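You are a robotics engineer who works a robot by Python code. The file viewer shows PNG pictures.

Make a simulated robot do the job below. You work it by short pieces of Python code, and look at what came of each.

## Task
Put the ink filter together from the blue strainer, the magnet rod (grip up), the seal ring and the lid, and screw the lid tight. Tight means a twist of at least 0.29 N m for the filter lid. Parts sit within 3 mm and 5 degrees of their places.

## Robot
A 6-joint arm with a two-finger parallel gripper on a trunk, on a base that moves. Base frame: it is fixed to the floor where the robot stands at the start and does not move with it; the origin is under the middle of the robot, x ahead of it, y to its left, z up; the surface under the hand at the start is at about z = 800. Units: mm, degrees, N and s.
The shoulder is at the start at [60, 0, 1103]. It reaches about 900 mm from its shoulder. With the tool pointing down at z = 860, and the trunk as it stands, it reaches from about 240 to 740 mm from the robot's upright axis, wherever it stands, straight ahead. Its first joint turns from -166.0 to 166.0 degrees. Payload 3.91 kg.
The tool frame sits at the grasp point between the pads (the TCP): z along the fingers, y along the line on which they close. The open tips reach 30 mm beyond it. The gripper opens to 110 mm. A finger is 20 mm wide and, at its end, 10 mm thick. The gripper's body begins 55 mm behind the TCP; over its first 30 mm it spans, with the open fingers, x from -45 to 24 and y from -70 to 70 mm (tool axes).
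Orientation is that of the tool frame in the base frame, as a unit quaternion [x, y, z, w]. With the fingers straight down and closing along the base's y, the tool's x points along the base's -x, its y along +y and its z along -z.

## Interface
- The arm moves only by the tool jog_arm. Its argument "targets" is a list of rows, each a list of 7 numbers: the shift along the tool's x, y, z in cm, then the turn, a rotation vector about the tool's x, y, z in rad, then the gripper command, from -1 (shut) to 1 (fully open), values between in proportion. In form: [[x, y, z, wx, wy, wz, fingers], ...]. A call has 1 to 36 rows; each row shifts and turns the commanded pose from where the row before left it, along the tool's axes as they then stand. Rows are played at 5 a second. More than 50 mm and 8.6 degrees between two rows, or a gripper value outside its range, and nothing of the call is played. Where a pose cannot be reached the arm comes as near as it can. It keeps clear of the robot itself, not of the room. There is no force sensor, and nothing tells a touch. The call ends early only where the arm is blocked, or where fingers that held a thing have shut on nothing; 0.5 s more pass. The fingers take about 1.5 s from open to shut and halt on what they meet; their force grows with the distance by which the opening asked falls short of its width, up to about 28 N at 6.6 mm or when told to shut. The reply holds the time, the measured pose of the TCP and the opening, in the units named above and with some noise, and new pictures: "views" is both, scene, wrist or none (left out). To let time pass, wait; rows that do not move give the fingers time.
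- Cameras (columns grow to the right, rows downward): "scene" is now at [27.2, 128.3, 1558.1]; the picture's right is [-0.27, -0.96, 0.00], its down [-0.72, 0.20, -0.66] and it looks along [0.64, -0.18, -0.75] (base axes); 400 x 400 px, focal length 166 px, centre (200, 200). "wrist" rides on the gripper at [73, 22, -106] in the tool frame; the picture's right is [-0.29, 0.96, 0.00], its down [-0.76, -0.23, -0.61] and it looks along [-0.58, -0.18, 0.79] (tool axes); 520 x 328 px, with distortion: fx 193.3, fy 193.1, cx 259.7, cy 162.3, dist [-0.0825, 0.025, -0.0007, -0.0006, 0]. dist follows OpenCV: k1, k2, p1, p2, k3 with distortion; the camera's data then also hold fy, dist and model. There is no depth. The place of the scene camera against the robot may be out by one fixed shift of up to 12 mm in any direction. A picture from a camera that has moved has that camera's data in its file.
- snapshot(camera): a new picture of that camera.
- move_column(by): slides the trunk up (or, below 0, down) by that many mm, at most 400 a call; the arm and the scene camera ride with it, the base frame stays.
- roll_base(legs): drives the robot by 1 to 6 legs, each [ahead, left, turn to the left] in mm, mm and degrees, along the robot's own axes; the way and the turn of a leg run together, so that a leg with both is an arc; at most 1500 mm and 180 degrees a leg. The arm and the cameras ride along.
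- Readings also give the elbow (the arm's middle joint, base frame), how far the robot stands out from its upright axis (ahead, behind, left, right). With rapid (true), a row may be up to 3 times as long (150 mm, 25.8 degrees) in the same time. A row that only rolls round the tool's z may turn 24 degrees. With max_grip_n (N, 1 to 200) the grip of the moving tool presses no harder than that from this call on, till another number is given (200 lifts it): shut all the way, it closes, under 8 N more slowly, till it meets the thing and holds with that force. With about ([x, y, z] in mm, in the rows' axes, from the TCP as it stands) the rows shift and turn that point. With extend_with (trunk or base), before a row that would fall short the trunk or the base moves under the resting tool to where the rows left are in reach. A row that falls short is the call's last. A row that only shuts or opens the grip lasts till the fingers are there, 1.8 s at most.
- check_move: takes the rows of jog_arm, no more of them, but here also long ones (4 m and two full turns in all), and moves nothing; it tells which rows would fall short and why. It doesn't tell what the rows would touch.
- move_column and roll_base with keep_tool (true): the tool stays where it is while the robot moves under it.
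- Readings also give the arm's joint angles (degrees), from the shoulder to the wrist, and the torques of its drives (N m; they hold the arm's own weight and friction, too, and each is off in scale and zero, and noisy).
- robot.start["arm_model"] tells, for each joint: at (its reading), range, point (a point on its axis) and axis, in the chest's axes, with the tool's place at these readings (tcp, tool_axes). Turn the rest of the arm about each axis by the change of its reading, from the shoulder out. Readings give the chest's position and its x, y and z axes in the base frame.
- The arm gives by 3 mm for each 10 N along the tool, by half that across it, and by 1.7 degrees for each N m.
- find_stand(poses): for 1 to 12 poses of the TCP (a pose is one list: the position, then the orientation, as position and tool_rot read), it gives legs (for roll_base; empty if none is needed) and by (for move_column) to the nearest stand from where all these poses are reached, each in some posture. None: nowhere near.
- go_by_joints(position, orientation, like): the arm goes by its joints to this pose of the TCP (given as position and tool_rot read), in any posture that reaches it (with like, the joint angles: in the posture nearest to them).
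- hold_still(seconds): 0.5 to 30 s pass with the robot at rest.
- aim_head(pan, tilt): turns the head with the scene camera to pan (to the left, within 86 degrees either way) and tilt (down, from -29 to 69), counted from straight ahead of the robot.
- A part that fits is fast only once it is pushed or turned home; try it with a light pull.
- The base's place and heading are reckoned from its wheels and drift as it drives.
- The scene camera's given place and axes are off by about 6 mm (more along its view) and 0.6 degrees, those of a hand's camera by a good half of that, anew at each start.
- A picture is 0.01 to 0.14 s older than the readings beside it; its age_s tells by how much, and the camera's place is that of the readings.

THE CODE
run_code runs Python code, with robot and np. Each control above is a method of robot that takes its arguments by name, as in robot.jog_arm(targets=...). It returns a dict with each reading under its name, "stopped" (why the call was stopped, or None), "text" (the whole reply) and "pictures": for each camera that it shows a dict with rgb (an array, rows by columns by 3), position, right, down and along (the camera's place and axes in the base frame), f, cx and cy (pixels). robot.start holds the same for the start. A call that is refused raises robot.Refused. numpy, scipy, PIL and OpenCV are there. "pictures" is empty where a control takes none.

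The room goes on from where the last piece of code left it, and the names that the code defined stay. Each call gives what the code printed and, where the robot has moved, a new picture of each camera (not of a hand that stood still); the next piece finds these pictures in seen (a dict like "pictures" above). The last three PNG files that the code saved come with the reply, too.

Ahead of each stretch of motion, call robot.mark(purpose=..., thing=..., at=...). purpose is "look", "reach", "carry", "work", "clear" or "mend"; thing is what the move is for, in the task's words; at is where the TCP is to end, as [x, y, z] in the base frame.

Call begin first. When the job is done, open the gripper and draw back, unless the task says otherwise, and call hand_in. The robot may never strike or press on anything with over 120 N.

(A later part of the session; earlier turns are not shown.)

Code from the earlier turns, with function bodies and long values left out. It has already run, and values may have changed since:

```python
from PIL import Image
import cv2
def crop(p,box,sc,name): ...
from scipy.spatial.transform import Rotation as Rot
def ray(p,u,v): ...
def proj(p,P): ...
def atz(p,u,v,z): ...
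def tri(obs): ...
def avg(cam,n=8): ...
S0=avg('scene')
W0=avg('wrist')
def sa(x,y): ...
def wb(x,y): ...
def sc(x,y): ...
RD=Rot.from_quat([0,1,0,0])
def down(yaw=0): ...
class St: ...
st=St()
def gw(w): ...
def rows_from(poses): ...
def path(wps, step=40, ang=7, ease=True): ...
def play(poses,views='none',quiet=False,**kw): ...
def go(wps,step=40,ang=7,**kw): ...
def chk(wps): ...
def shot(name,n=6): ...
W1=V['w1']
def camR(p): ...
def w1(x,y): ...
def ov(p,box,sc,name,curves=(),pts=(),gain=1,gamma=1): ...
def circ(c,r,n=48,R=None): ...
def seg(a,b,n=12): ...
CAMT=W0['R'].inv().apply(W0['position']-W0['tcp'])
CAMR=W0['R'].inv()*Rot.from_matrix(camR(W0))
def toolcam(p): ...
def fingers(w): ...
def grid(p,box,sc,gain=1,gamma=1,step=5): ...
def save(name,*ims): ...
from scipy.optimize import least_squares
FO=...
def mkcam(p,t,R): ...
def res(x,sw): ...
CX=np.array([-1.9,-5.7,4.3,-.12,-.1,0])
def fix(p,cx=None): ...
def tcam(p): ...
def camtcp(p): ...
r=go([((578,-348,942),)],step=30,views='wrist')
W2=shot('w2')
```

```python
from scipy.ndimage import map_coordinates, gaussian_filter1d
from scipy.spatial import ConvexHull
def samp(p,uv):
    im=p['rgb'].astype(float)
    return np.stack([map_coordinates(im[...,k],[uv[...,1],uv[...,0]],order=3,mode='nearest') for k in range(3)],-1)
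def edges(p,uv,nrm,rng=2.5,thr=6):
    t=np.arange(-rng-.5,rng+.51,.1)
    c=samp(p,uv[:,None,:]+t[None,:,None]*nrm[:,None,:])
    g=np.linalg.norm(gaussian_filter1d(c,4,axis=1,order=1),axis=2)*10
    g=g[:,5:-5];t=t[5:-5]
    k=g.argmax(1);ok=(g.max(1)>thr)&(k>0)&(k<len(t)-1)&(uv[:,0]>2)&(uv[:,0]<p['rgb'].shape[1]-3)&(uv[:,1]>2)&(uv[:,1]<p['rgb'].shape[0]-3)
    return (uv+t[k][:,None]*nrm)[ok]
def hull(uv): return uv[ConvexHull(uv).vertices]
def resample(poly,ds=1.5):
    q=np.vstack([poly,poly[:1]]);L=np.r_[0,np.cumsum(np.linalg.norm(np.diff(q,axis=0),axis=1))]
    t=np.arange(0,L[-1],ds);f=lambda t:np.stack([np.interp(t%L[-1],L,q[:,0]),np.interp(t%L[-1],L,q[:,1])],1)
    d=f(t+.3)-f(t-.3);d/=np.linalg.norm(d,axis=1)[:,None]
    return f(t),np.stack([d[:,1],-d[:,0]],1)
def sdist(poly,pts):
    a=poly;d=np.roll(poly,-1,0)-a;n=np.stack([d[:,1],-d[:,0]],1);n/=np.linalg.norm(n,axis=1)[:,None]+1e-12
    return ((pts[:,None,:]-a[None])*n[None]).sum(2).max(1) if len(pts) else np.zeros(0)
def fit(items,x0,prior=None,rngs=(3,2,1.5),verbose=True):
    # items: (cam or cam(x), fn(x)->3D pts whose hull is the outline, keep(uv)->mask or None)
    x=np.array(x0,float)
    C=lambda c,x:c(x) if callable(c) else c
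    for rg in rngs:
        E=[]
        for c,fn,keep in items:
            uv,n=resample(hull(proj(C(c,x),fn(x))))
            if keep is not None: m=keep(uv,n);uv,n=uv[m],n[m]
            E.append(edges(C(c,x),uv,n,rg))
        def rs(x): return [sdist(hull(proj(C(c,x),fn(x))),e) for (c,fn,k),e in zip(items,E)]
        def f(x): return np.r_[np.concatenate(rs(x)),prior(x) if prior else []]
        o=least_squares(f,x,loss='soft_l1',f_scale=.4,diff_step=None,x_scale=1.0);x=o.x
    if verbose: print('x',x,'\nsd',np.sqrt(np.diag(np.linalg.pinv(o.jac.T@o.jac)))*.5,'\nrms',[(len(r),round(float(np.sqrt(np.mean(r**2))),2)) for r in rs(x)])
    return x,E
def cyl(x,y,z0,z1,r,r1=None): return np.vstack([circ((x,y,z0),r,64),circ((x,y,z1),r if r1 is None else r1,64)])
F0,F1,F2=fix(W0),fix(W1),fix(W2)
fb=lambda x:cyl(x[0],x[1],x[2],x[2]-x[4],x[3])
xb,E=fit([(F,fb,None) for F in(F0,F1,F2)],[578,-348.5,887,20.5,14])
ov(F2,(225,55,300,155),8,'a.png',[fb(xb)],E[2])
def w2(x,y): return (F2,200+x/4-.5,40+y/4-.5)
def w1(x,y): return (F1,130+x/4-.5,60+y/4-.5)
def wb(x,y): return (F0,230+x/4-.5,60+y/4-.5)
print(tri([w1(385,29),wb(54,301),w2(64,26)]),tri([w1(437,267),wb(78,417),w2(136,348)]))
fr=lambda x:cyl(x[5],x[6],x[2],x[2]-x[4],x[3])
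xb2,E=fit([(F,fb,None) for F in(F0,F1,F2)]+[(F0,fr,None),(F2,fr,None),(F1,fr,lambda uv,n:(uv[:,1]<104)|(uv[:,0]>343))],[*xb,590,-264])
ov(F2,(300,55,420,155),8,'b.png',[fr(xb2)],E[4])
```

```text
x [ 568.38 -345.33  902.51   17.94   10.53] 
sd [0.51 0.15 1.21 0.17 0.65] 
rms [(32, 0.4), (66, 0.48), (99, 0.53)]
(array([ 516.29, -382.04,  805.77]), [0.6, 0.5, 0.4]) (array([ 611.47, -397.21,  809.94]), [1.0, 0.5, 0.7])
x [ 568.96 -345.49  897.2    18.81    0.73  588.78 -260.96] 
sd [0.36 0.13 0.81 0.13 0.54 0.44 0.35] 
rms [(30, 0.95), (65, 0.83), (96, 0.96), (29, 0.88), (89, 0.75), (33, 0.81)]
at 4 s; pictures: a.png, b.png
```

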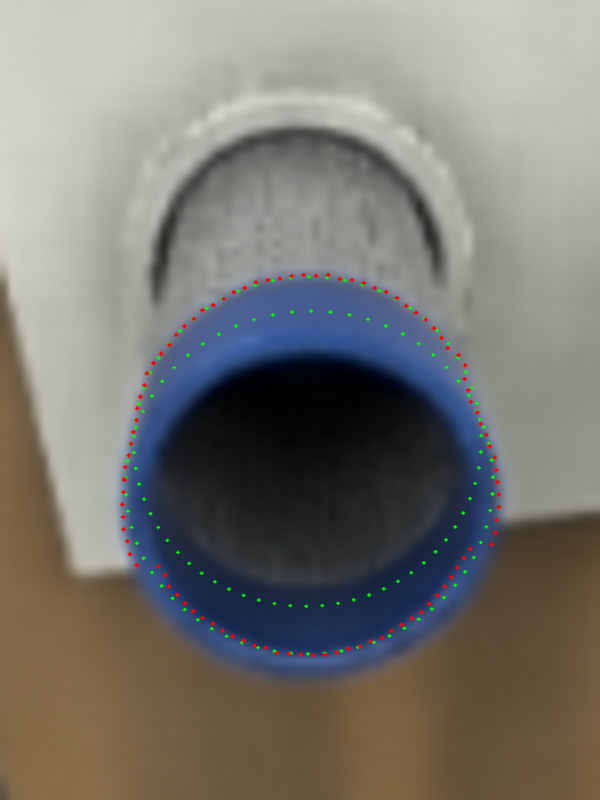

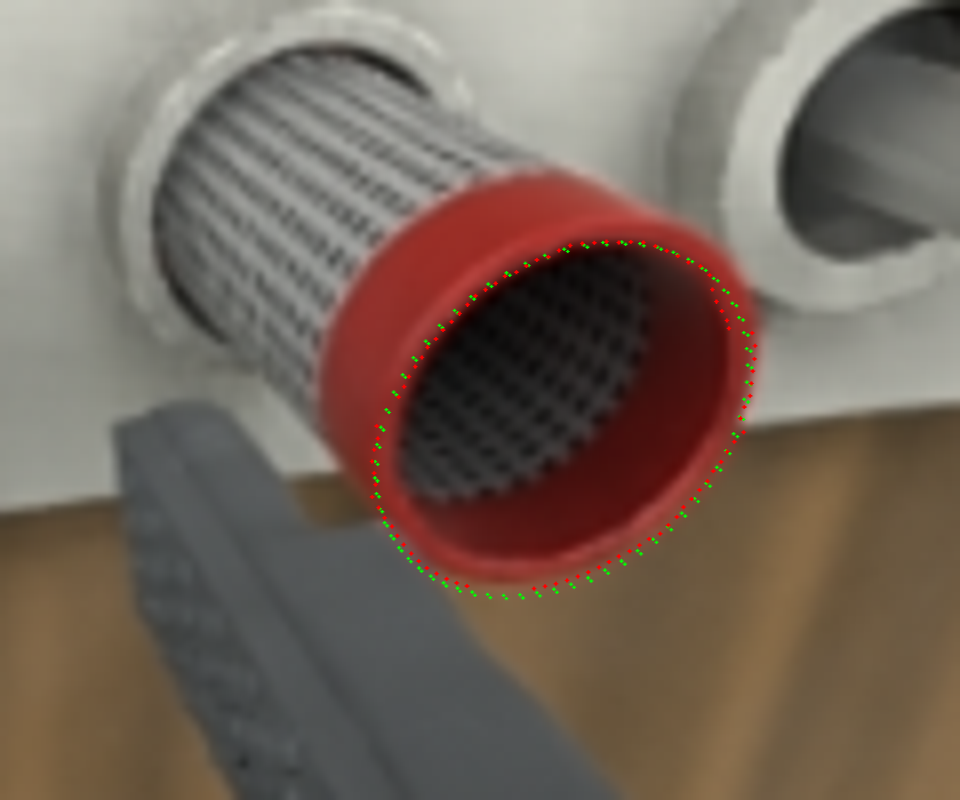

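```python
def edges(p,uv,nrm,rng=2.5,w=None,thr=3):
    t=np.arange(-rng-.5,rng+.51,.1)
    c=samp(p,uv[:,None,:]+t[None,:,None]*nrm[:,None,:])
    d=gaussian_filter1d(c,4,axis=1,order=1,mode='nearest')*10
    g=np.linalg.norm(d,axis=2) if w is None else d@np.array(w,float)
    g=g[:,5:-5];t=t[5:-5]
    k=g.argmax(1);ok=(g.max(1)>thr)&(k>0)&(k<len(t)-1)&(uv[:,0]>2)&(uv[:,0]<p['rgb'].shape[1]-3)&(uv[:,1]>2)&(uv[:,1]<p['rgb'].shape[0]-3)
    return (uv+t[k][:,None]*nrm)[ok]
def fit(items,x0,prior=None,rngs=(3,2,1.5),verbose=True):
    x=np.array(x0,float)
    C=lambda c,x:c(x) if callable(c) else c
    for rg in rngs:
        E=[]
        for c,fn,w,keep in items:
            uv,n=resample(hull(proj(C(c,x),fn(x))))
            if keep is not None: m=keep(uv,n);uv,n=uv[m],n[m]
            E.append(edges(C(c,x),uv,n,rg,w))
        def rs(x): return [sdist(hull(proj(C(c,x),fn(x))),e) for (c,fn,w,k),e in zip(items,E)]
        def f(x): return np.r_[np.concatenate(rs(x)),prior(x) if prior else []]
        o=least_squares(f,x,loss='soft_l1',f_scale=.4);x=o.x
    if verbose: print('x',x,'\nsd',np.sqrt(np.diag(np.linalg.pinv(o.jac.T@o.jac)))*.5,'\nrms',[(len(r),round(float(np.sqrt(np.mean(r**2))),2)) for r in rs(x)])
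    return x,E
LUM=np.array([.3,.55,.15]);BLUE=(1,0,-1);RED=(-1,1,0)
fb=lambda x:cyl(x[0],x[1],x[2],x[2]-x[4],x[3]);fbi=lambda x:circ(x[:3],x[7],64)
fr=lambda x:cyl(x[5],x[6],x[2],x[2]-x[4],x[3]);fri=lambda x:circ((x[5],x[6],x[2]),x[7],64)
k1=lambda uv,n:(uv[:,1]<103)|(uv[:,0]>342)
xb,E=fit([(F,fb,BLUE,None) for F in(F0,F1,F2)]+[(F,fbi,LUM,None) for F in(F1,F2)]+[(F0,fr,RED,None),(F2,fr,RED,None),(F1,fr,RED,k1),(F2,fri,LUM,None),(F1,fri,LUM,k1)],[576,-347.5,888,20.5,16,589,-264,17],rngs=(4,3,2))
ov(F2,(225,55,420,155),6,'a.png',[fb(xb),fbi(xb),fr(xb),fri(xb)],np.vstack([E[2],E[4],E[6],E[8]]))
ov(F1,(225,65,380,145),7,'b.png',[fb(xb),fbi(xb),fr(xb),fri(xb)],np.vstack([E[1],E[3],E[7],E[9]]))
```

```text
x [ 570.77 -345.85  902.14   18.65   14.98  583.81 -263.29   16.19] 
sd [0.26 0.08 0.58 0.08 0.28 0.31 0.27 0.08] 
rms [(34, 0.47), (70, 0.71), (103, 0.28), (55, 0.93), (76, 0.39), (35, 0.52), (110, 0.25), (41, 0.9), (81, 0.37), (25, 1.26)]
at 4 s; pictures: a.png, b.png
```

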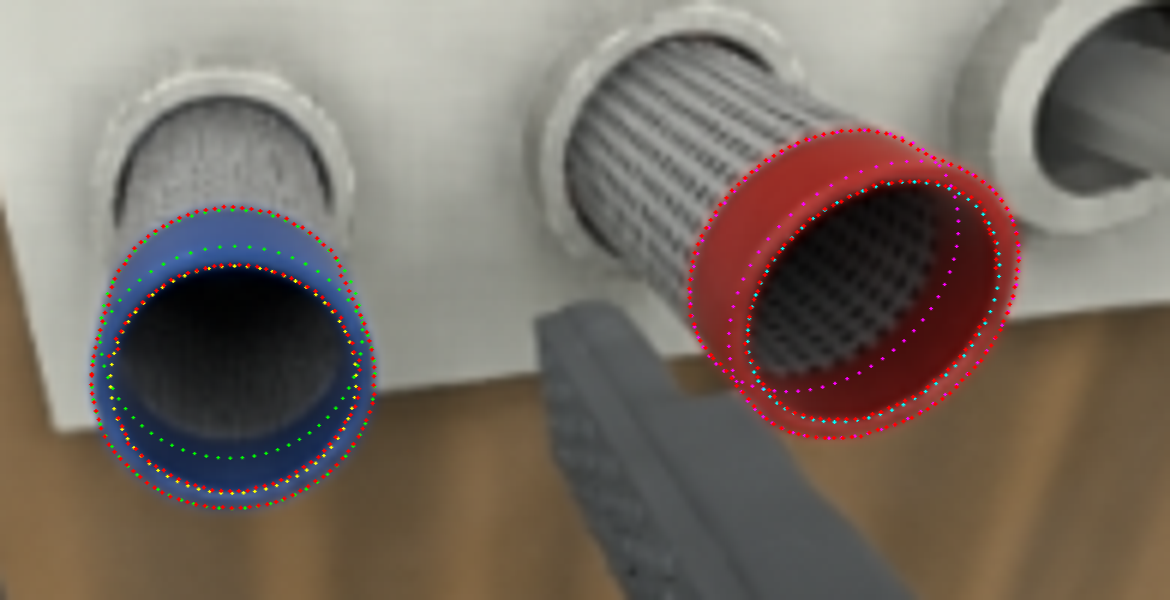

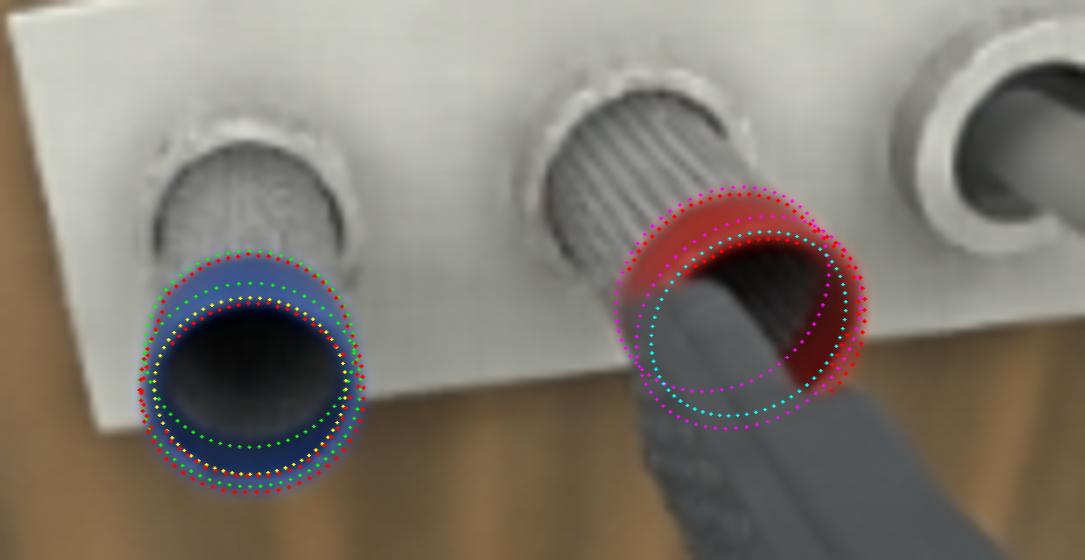

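```python
print(st.last['text'])
def pert(F,d):
    return mkcam(F,F['position']+d[:3],Rot.from_rotvec(np.radians(d[3:6]))*Rot.from_matrix(camR(F)))
save('a.png',grid(W2,(380,35,520,125),9,step=10))
save('b.png',grid(W1,(345,55,430,125),12))
save('c.png',grid(W2,(205,35,235,60),10),grid(W2,(222,112,252,137),10),grid(W2,(450,0,480,25),10),grid(W2,(412,92,442,117),10))
```

```text
time_s: 4.3
position: [578.5, -345.7, 943.1]
tool_rot: [0.001, 1.0, 0.001, -0.001]
grip_width: 74.9
joint angles: [33.8, 64.4, 0.0, 44.8, 0.1, 70.9, -33.8]
joint torques: [-0.54, -22.5, 0.58, -7.18, 0.24, -0.11, -0.01]
elbow: [322.5, -176.5, 1287.7]
joints allow a turn about the tool's z of: [200.0, -130.0]
trunk travel left (down, up): [-543.0, 47.0]
robot x, y, heading: [2.6, 4.3, -0.0]
stands out: [632.0, 296.0, 296.0, 402.0]
chest position: [1.3, -1.3, 1103.4]
chest axes: [[1.0, 0.0, -0.001], [0.0, 1.0, 0.0004], [0.001, -0.0004, 1.0]]
head pan, tilt: [-15.7, 48.6]
at 4 s; pictures: a.png, b.png, c.png
```

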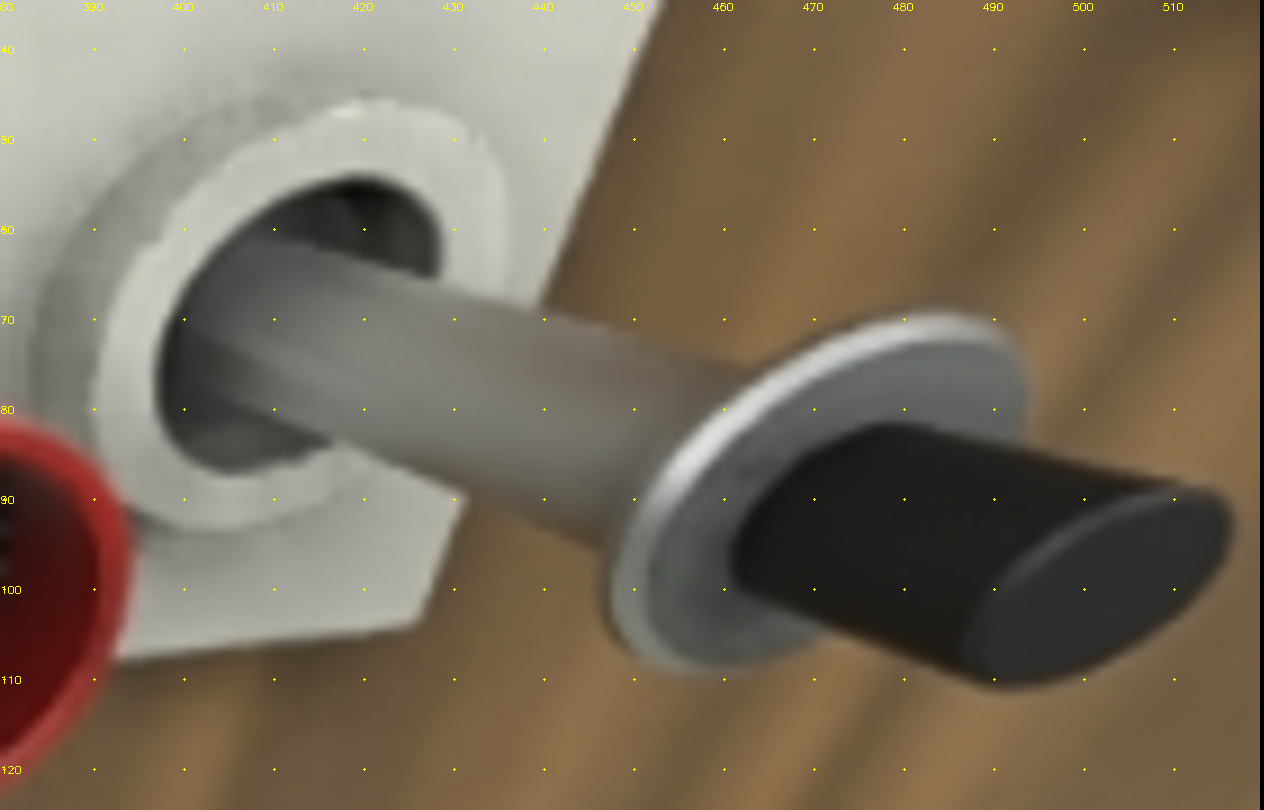

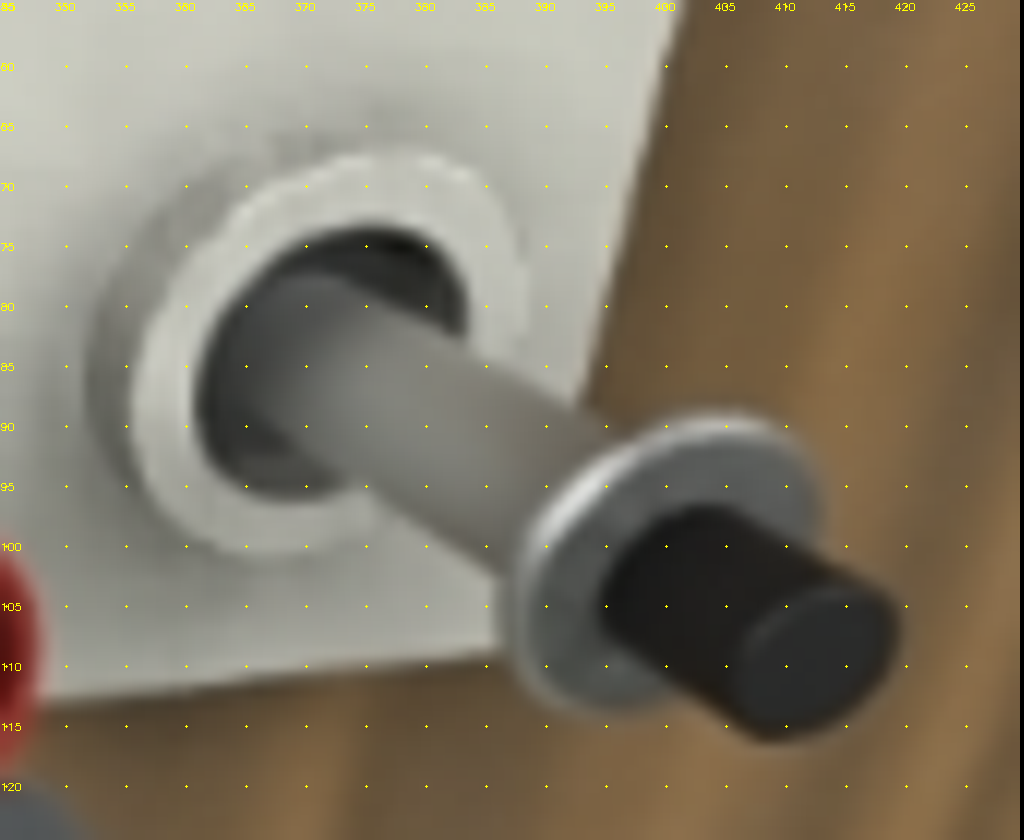

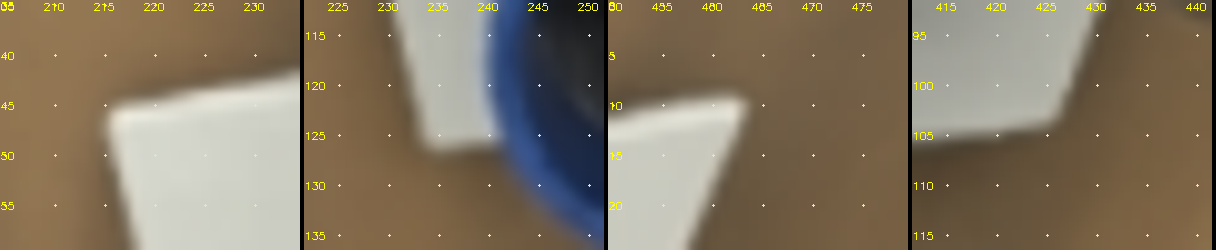

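```python
def KK(p): return np.array([[p['f'],0,p['cx']],[0,p['fy'],p['cy']],[0,0,1]])
def und(p,uv):
    if len(uv)==0: return uv
    return cv2.undistortPointsIter(np.array(uv,float)[:,None,:],KK(p),np.array(p['dist'],float),None,KK(p),(3,100,1e-9))[:,0]
def dis(p,uv):
    x=(uv[:,0]-p['cx'])/p['f'];y=(uv[:,1]-p['cy'])/p['fy']
    k1,k2,p1,p2,k3=p['dist']; r2=x*x+y*y; f=1+k1*r2+k2*r2*r2+k3*r2**3
    x,y=x*f+2*p1*x*y+p2*(r2+2*x*x), y*f+p1*(r2+2*y*y)+2*p2*x*y
    return np.stack([p['cx']+p['f']*x,p['cy']+p['fy']*y],1)
def pin(p,P):
    P=np.atleast_2d(P)-p['position'];z=P@p['along']
    return np.stack([p['cx']+p['f']*(P@p['right'])/z,p['cy']+p['fy']*(P@p['down'])/z],1)
def fit(items,x0,prior=None,rngs=(3,2,1.5),verbose=True,names=None):
    x=np.array(x0,float)
    C=lambda c,x:c(x) if callable(c) else c
    for rg in rngs:
        E=[];EU=[]
        for c,fn,w,keep in items:
            c=C(c,x);u,n=resample(hull(pin(c,fn(x))));uv=dis(c,u)
            if keep is not None: m=keep(uv,n);uv,n=uv[m],n[m]
            e=edges(c,uv,n,rg,w) if len(uv) else uv;E.append(e);EU.append(und(c,e))
        def rs(x): return [sdist(hull(pin(C(c,x),fn(x))),e) for (c,fn,w,k),e in zip(items,EU)]
        def f(x):
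            r=np.concatenate(rs(x))/.4
            r=np.sign(r)*np.sqrt(2*(np.sqrt(1+r*r)-1))*.6
            return np.r_[r,prior(x) if prior else []]
        o=least_squares(f,x,max_nfev=15,ftol=1e-4);x=o.x
    sd=np.sqrt(np.diag(np.linalg.pinv(o.jac.T@o.jac)))
    if verbose:
        if names: print(', '.join(f'{n}={v:.2f}({d:.2f})' for n,v,d in zip(names,x,sd)))
        else: print('x',x,'\nsd',sd)
        print('rms',[(len(r),round(float(np.sqrt(np.mean(r**2))),2) if len(r) else 0) for r in rs(x)])
    return x,E
class D(dict):
    __getattr__=dict.__getitem__
def nfit(items,P,views,sp=.6,sr=.08,pri={},rngs=(3,2,1.5),cal=False,extra=None,verbose=True):
    # items: (view name, fn(params), polarity, keep)
    P=dict(P);pri={k:(v if isinstance(v,tuple) else (P[k],v)) for k,v in pri.items()}
    for v in views:
        if sp>0:
            for i,k in enumerate('xyzabc'): P.setdefault(v+'_'+k,0.);pri[v+'_'+k]=(0,sp if i<3 else sr)
    if cal:
        for k in 'abc': P.setdefault('cal_'+k,0.);pri['cal_'+k]=(0,.3)
    N=list(P);d=lambda x:D(zip(N,x));cache={}
    def cam(v):
        def f(x):
            q=d(x);dd=tuple(q.get(v+'_'+k,0) for k in 'xyzabc');cc=tuple(q.get('cal_'+k,0) for k in 'abc') if cal else (0,0,0)
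            key=(v,dd,cc)
            if key not in cache:
                F=views[v];Rt=Rot.from_matrix(camR(F))*CAMR.inv()
                cache[key]=pert(F,np.r_[dd[:3],np.array(dd[3:])+Rt.apply(cc)])
            return cache[key]
        return f
    it=[(cam(v),(lambda x,fn=fn:fn(d(x))),w,k) for v,fn,w,k in items]
    def prior(x):
        q=d(x);return np.r_[[(q[k]-m)/s_ for k,(m,s_) in pri.items()],extra(q) if extra else []]
    x,E=fit(it,[P[k] for k in N],prior,rngs,names=N,verbose=verbose)
    return d(x),{v:cam(v)(x) for v in views},{v:np.vstack([e for e,i in zip(E,items) if i[0]==v]+[np.zeros((0,2))]) for v in views}
def box(x,y,a,lx,ly,z0,z1):
    R=Rot.from_euler('z',a,degrees=True)
    return np.array([R.apply([i*lx/2,j*ly/2,0])+(x,y,z) for i in(1,-1) for j in(1,-1) for z in(z0,z1)])
tray=lambda q:box(q.tx,q.ty,q.ta,q.tl,q.tw,q.tz,q.tz-q.th)
fb=lambda q:cyl(q.bx,q.by,q.bz,q.bz-q.ch,q.cr);fbi=lambda q:circ((q.bx,q.by,q.bz),q.ci,64)
fr=lambda q:cyl(q.rx,q.ry,q.bz,q.bz-q.ch,q.cr);fri=lambda q:circ((q.rx,q.ry,q.bz),q.ci,64)
fsb=lambda q:circ((q.bx,q.by,q.sz),q.sr,64);fsr=lambda q:circ((q.rx,q.ry,q.sz),q.sr,64)
fg=lambda q:cyl(q.gx,q.gy,q.gz,q.gz-q.gh,q.gr);fsg=lambda q:circ((q.gx,q.gy,q.sgz),q.sgr,64)
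up=lambda uv,n:n[:,1]<-.1
ul=lambda uv,n:n@np.array([-.85,-.5])>-.2
P=dict(tx=584,ty=-263,ta=-8.7,tl=98,tw=256,tz=806,th=3,bx=571,by=-346,bz=901,ch=15,cr=18.7,ci=16.2,rx=584,ry=-263.3,sz=826,sr=20.5,gx=597.5,gy=-180,gz=919,gh=22,gr=8.5,sgz=826,sgr=16)
IT=[('w0',tray,(0,0,-1),lambda uv,n:(uv[:,1]<150)|(uv[:,0]<253)|((uv[:,0]>274)&(uv[:,0]<286))|((uv[:,0]>308)&(uv[:,0]<324))),
('w1',tray,(0,0,-1),lambda uv,n:(uv[:,1]<85)|(uv[:,0]<243)|((uv[:,0]>280)&(uv[:,0]<311))|((uv[:,0]>351)&(uv[:,0]<383))),
('w2',tray,(0,0,-1),lambda uv,n:(uv[:,1]<66)|(uv[:,0]<238)|((uv[:,0]>290)&(uv[:,0]<311))|((uv[:,0]>397)&(uv[:,1]>92)))]
IT+=[(v,fb,BLUE,None) for v in('w0','w1','w2')]+[(v,fbi,LUM,None) for v in('w1','w2')]+[('w0',fr,RED,None),('w2',fr,RED,None),('w1',fr,RED,k1),('w2',fri,LUM,None),('w1',fri,LUM,k1)]
IT+=[(v,fsb,LUM,up) for v in('w1','w2')]+[(v,fsr,LUM,lambda uv,n:n@np.array([-.7,-.7])>.1) for v in('w1','w2')]+[(v,fg,LUM,None) for v in('w0','w1','w2')]+[(v,fsg,LUM,ul) for v in('w0','w1','w2')]
print(tri([(F2,501.5,100),(F1,412.3,109.8),wb(420,425)]),tri([(F2,412.5,70.5),(F1,372,84.7),wb(374,338)]))
g=tri([(F2,501.5,100),(F1,412.3,109.8),wb(420,425)])[0];P.update(gx=g[0],gy=g[1],gz=g[2])
Q,Cs,E=nfit(IT,P,dict(w0=F0,w1=F1,w2=F2),pri=dict(th=1),rngs=(5,4,2,1.5),cal=True)
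ov(Cs['w2'],(205,0,520,150),4,'a.png',[f(Q) for f in(fb,fr,fg,fsb,fsr,fsg)],E['w2'])
ov(Cs['w1'],(215,30,430,145),6,'b.png',[f(Q) for f in(fb,fr,fg,fsb,fsr,fsg)],E['w1'])
```

```text
(array([ 597.91, -179.37,  917.38]), [0.3, 1.4, 1.2]) (array([ 596.52, -181.06,  824.55]), [0.2, 1.7, 1.5])
tx=584.81(0.83), ty=-261.71(0.76), ta=-9.11(0.22), tl=99.39(0.49), tw=259.73(1.13), tz=804.34(1.36), th=2.95(0.72), bx=571.48(0.71), by=-345.62(0.63), bz=900.28(1.06), ch=15.44(0.27), cr=18.90(0.11), ci=16.33(0.10), rx=584.85(0.79), ry=-261.93(0.72), sz=821.15(1.60), sr=20.71(0.17), gx=598.45(0.95), gy=-178.09(0.92), gz=917.05(0.91), gh=21.64(0.22), gr=7.82(0.06), sgz=821.58(1.33), sgr=17.20(0.17), w0_x=-0.09(0.56), w0_y=0.09(0.55), w0_z=-0.14(0.55), w0_a=0.02(0.07), w0_b=0.02(0.06), w0_c=-0.02(0.07), w1_x=-0.40(0.42), w1_y=-0.06(0.42), w1_z=-0.12(0.42), w1_a=-0.05(0.06), w1_b=0.01(0.06), w1_c=0.03(0.06), w2_x=0.49(0.46), w2_y=-0.03(0.46), w2_z=0.26(0.47), w2_a=0.04(0.06), w2_b=-0.01(0.06), w2_c=-0.00(0.06), cal_a=-0.12(0.09), cal_b=0.17(0.09), cal_c=-0.05(0.21)
rms [(128, 0.24), (249, 0.17), (329, 0.15), (35, 0.18), (70, 0.26), (104, 0.26), (49, 0.4), (81, 0.3), (35, 0.26), (117, 0.25), (42, 0.26), (91, 0.31), (23, 0.79), (27, 0.21), (37, 0.1), (29, 0.16), (40, 0.13), (19, 0.22), (51, 0.15), (96, 0.16), (15, 0.21), (29, 0.13), (40, 0.09)]
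at 4 s; pictures: a.png, b.png
```

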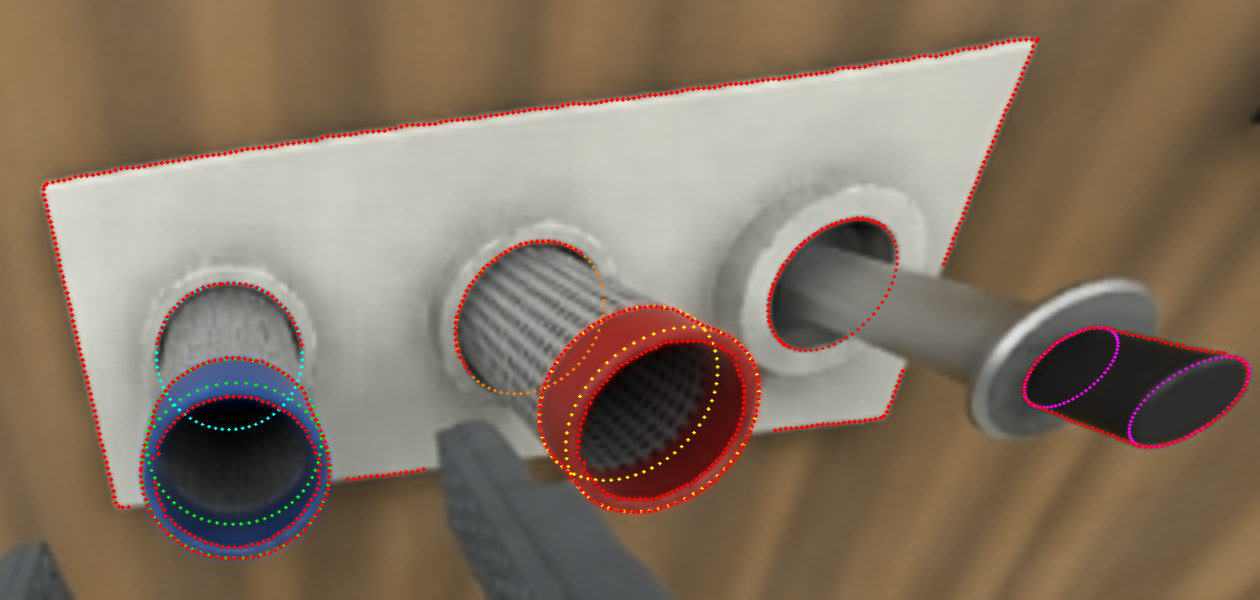

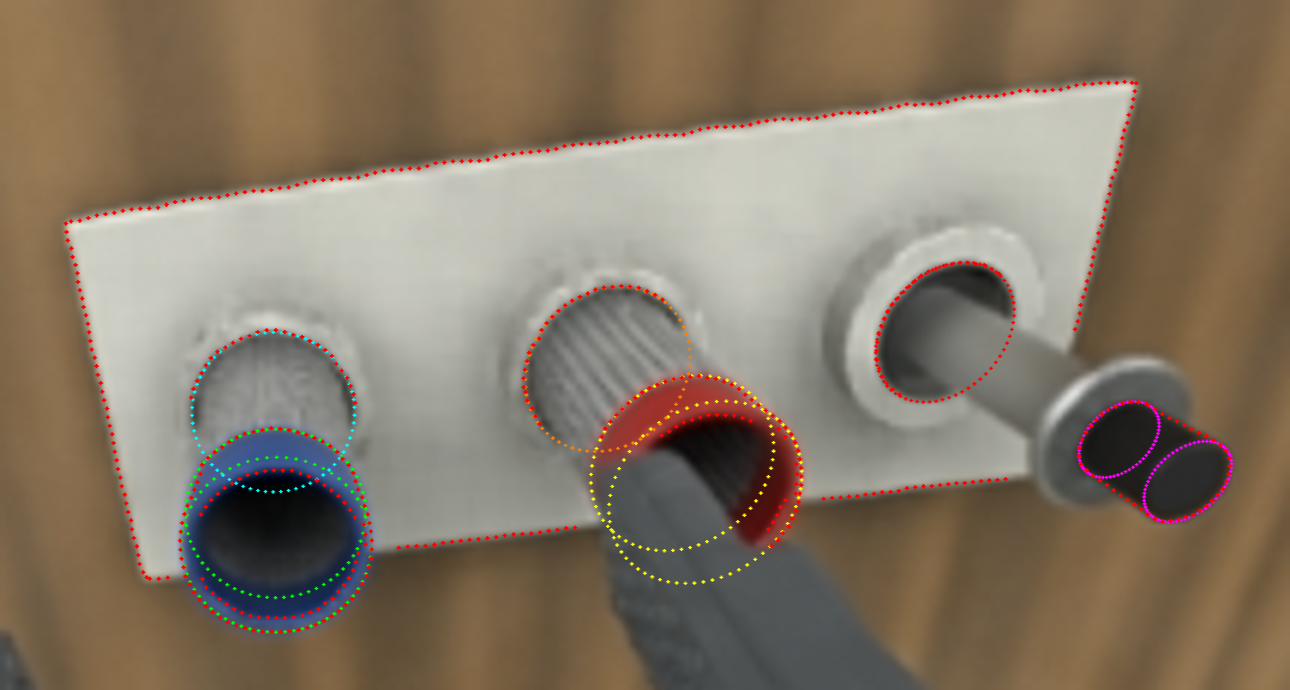

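```python
QT=Q;ITT=IT
def res2(x):
    return np.r_[res(np.r_[x[:3],-.24,.07,-.05,x[3:]],.4)]
o=least_squares(res2,np.zeros(5));print(o.x,o.fun[:16]*.3)
oldCX=CX.copy();CX=np.r_[o.x[:3],-.24,.07,-.05];shift=RD.apply(CX[:3]-oldCX[:3]);print(shift)
F0,F1,F2=fix(W0),fix(W1),fix(W2)
for z in(890,900,910,920): print(atz(*wb(753,278),z))
for q in[(765,115),(568,137),(747,134),(584,153)]: print(atz(*wb(*q),808))
print(tri([wb(584,153),(F1,457,51)]),atz(F1,457,51,809),atz(F1,445,60,808))
save('a.png',grid(W0,(365,82,440,145),14))
save('b.png',grid(W0,(440,62,510,115),14))
save('c.png',grid(S0,(175,195,212,232),22))
```

```text
[-2.4  -6.07  4.24  0.22 -0.04] [ 0.13  0.11 -0.13  0.1   0.22  0.09 -0.13 -0.32 -0.02 -0.18  0.18  0.28
 -0.35 -0.08  0.1   0.01]
[ 0.5  -0.37  0.06]
[569.06  19.04 890.  ]
[561.36  11.34 900.  ]
[553.67   3.64 910.  ]
[545.97  -4.07 920.  ]
[514.52  68.52 808.  ]
[495.85 -49.45 808.  ]
[523.86  59.62 808.  ]
[508.75 -39.37 808.  ]
(array([607.04,  43.24, 676.39]), [30.8, 30.8]) [588.73 -50.93 809.  ] [597.2  -63.81 808.  ]
at 4 s; pictures: a.png, b.png, c.png
```

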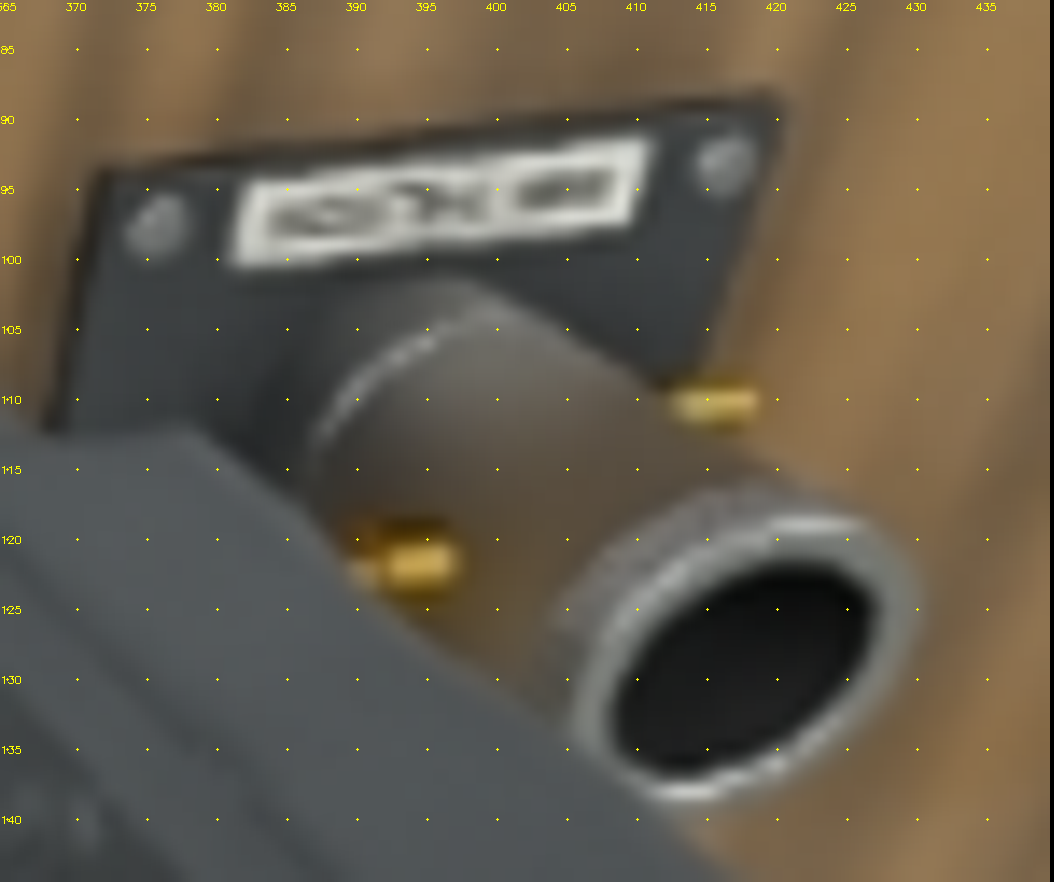

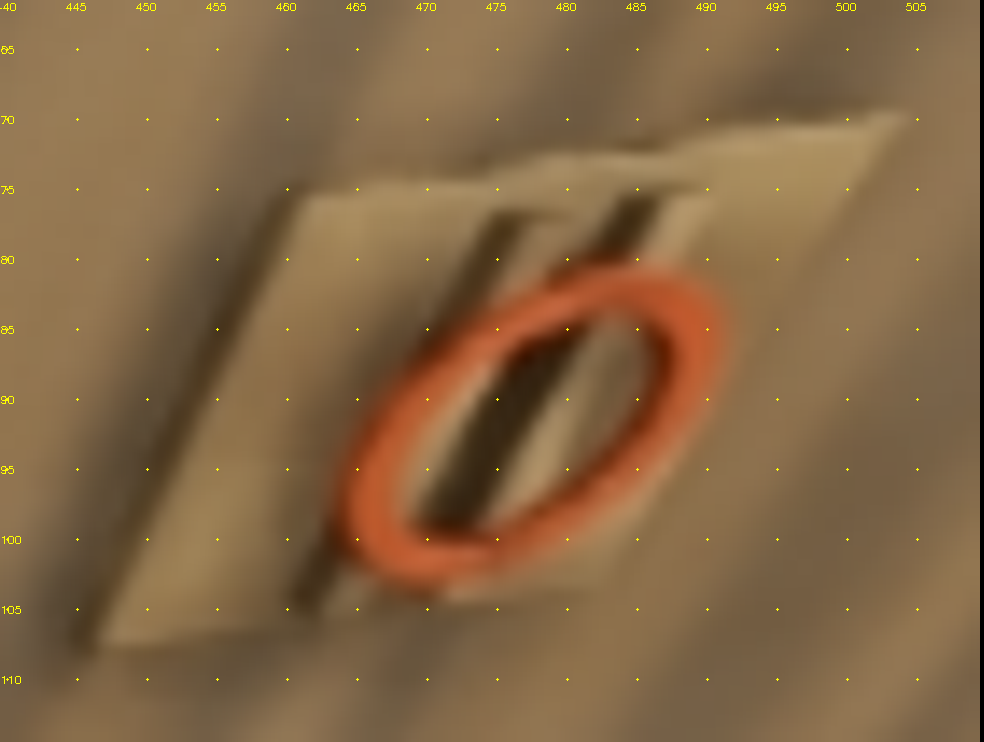

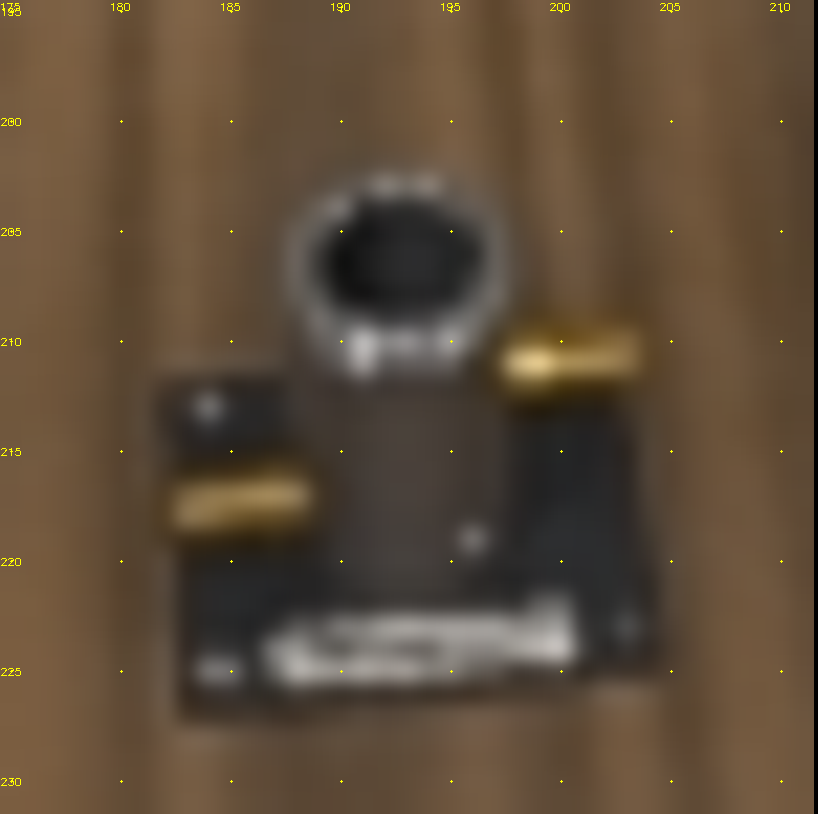

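```python
robot.mark(purpose='reach',thing='blue strainer',at=[572,-346,919])
r=go([((571.7,-347.6,919),None,gw(54))],step=12)
W3=shot('w3');F3=fix(W3);print(camtcp(W3)[0])
def held_fit(p,items,P,pri={},rngs=(4,3,2,1.5),**kw):
    Q,Cs,E=nfit([('t',)+i for i in items],P,dict(t=tcam(p)),sp=0,pri=pri,rngs=rngs,**kw);return Q,E['t']
hb=lambda q:cyl(q.x,q.y,q.z,q.z+15.4,18.9);hbi=lambda q:circ((q.x,q.y,q.z),16.33,64)
Qh,e=held_fit(W3,[(hb,BLUE,lambda uv,n:uv[:,0]<297),(hbi,LUM,None)],dict(x=0,y=0,z=19))
ov(tcam(W3),(195,60,345,190),7,'a.png',[hb(Qh)]+fingers(r['grip_width']),e)
```

```text
t 5.5 pos [570.9, -348.2, 920.1] err [-0.8 -0.6  1.1] rot err [ 0.11 -0.23  0.  ] w 53.8 stop None 
  q [34.3, 65.2, 0.0, 47.6, 0.2, 67.0, -34.4] tq [-0.88, -22.46, 0.67, -6.71, 0.27, 0.08, 0.08]
[ 571.13 -346.77  918.76]
x=-0.96(0.15), y=1.04(0.06), z=18.91(0.27)
rms [(113, 0.31), (89, 0.34)]
at 6 s; pictures: scene, wrist, a.png
```

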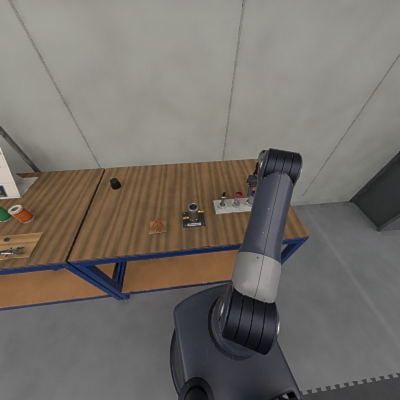

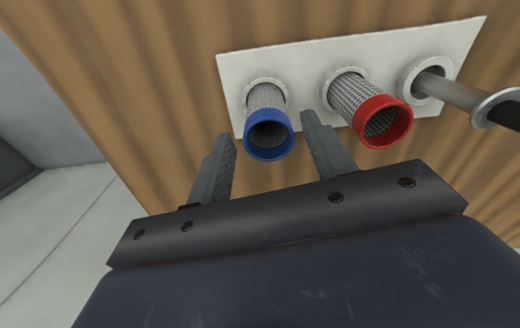

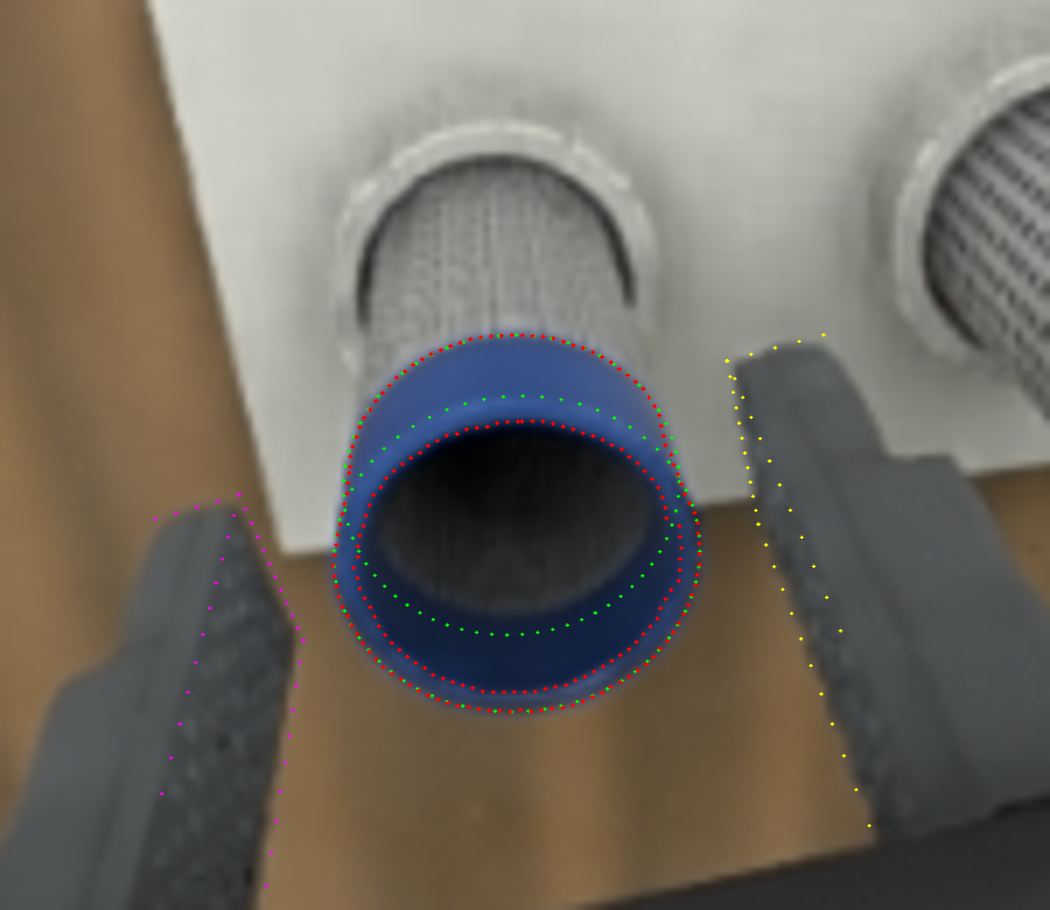

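```python
p=st.p+[.8,1.0,0]
r=play([(p,st.R,gw(48)),(p,st.R,-1.)],max_grip_n=15)
W4=shot('w4');F4=fix(W4);print(camtcp(W4)[0])
kb=lambda uv,n:np.abs(n@np.array([.96,-.26]))<.8
Qh,e=held_fit(W4,[(hb,BLUE,kb),(hbi,LUM,lambda uv,n:uv[:,0]<288)],dict(x=0,y=0,z=19))
ov(tcam(W4),(195,60,345,190),7,'a.png',[hb(Qh)]+fingers(r['grip_width']),e)
```

```text
t 6.8 pos [571.5, -346.0, 920.3] err [-1.   0.6  1.3] rot err [ 0.11 -0.11  0.  ] w 36.9 stop None 
  q [34.2, 65.4, 0.0, 47.0, 0.2, 67.5, -34.2] tq [-0.24, -22.36, 0.9, -6.43, 0.33, 0.03, 0.02]
[ 573.4  -346.66  919.42]
x=0.49(0.17), y=-0.12(0.09), z=19.50(0.32)
rms [(65, 0.21), (80, 0.23)]
at 7 s; pictures: scene, wrist, a.png
```

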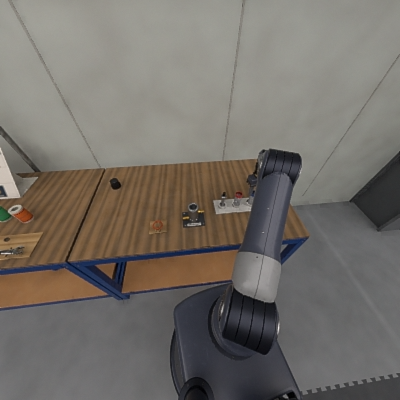

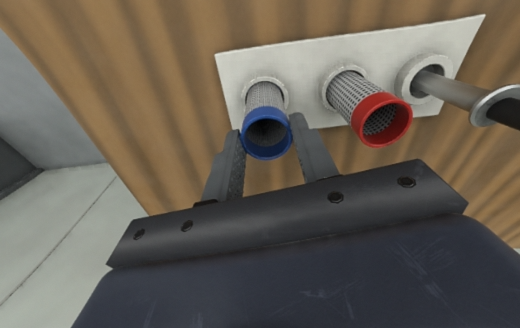

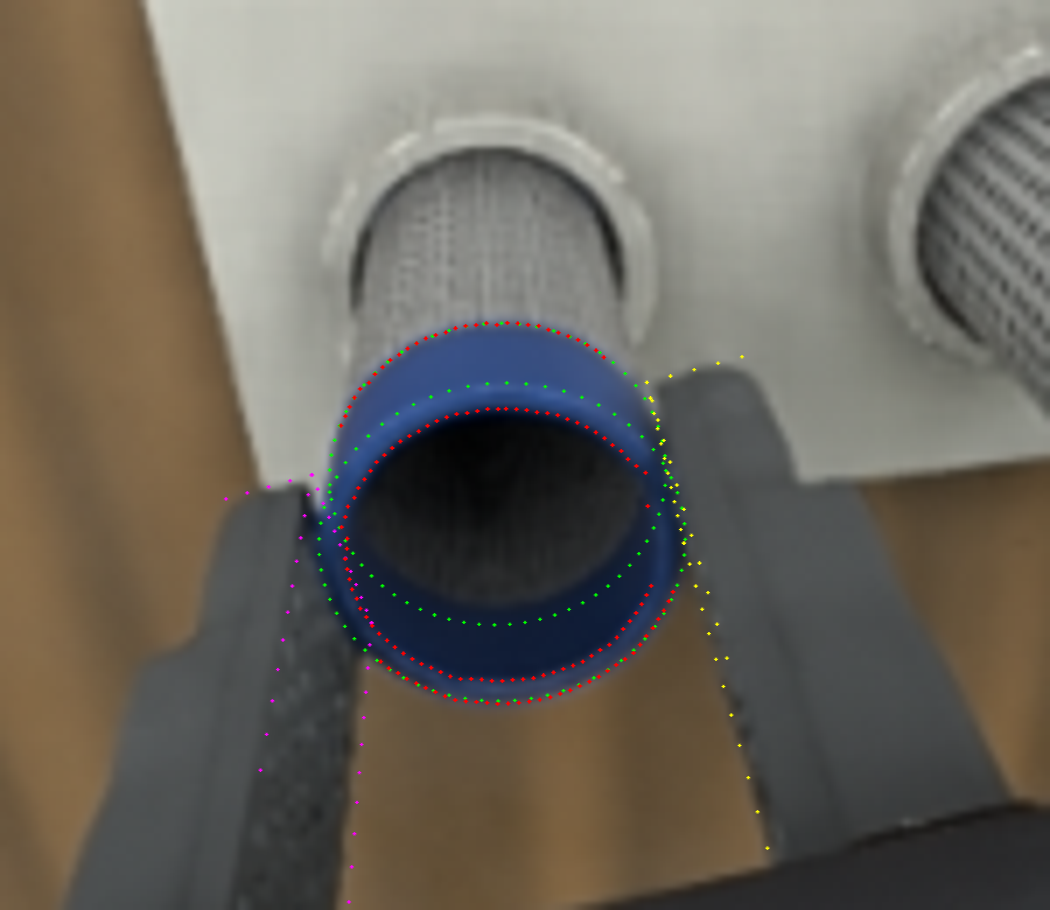

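```python
robot.mark(purpose='carry',thing='blue strainer',at=[555,3,943])
p=st.p.copy()
r=go([(p+[0,0,35],),(p+[-2,2,100],),((562,-290,1052),),((556,-60,1052),)],step=36)
W5=shot('w5');F5=fix(W5);print(camtcp(W5)[0])
Qh,e=held_fit(W5,[(hb,BLUE,kb),(hbi,LUM,lambda uv,n:uv[:,0]<288)],dict(x=0,y=0,z=19))
save('a.png',grid(W5,(215,15,385,165),7,step=10))
```

```text
t 10.2 pos [553.8, -60.2, 1055.2] err [-2.2 -0.2  3.2] rot err [ 0.11 -0.11  0.  ] w 36.9 stop None 
  q [7.0, 37.1, 0.0, 74.6, 0.1, 68.2, -7.0] tq [-0.47, -15.92, 0.47, -7.32, 0.37, -0.04, 0.01]
[ 555.53  -59.54 1052.47]
x=0.37(0.17), y=-0.20(0.09), z=19.73(0.32)
rms [(65, 0.23), (81, 0.28)]
at 10 s; pictures: scene, wrist, a.png
```

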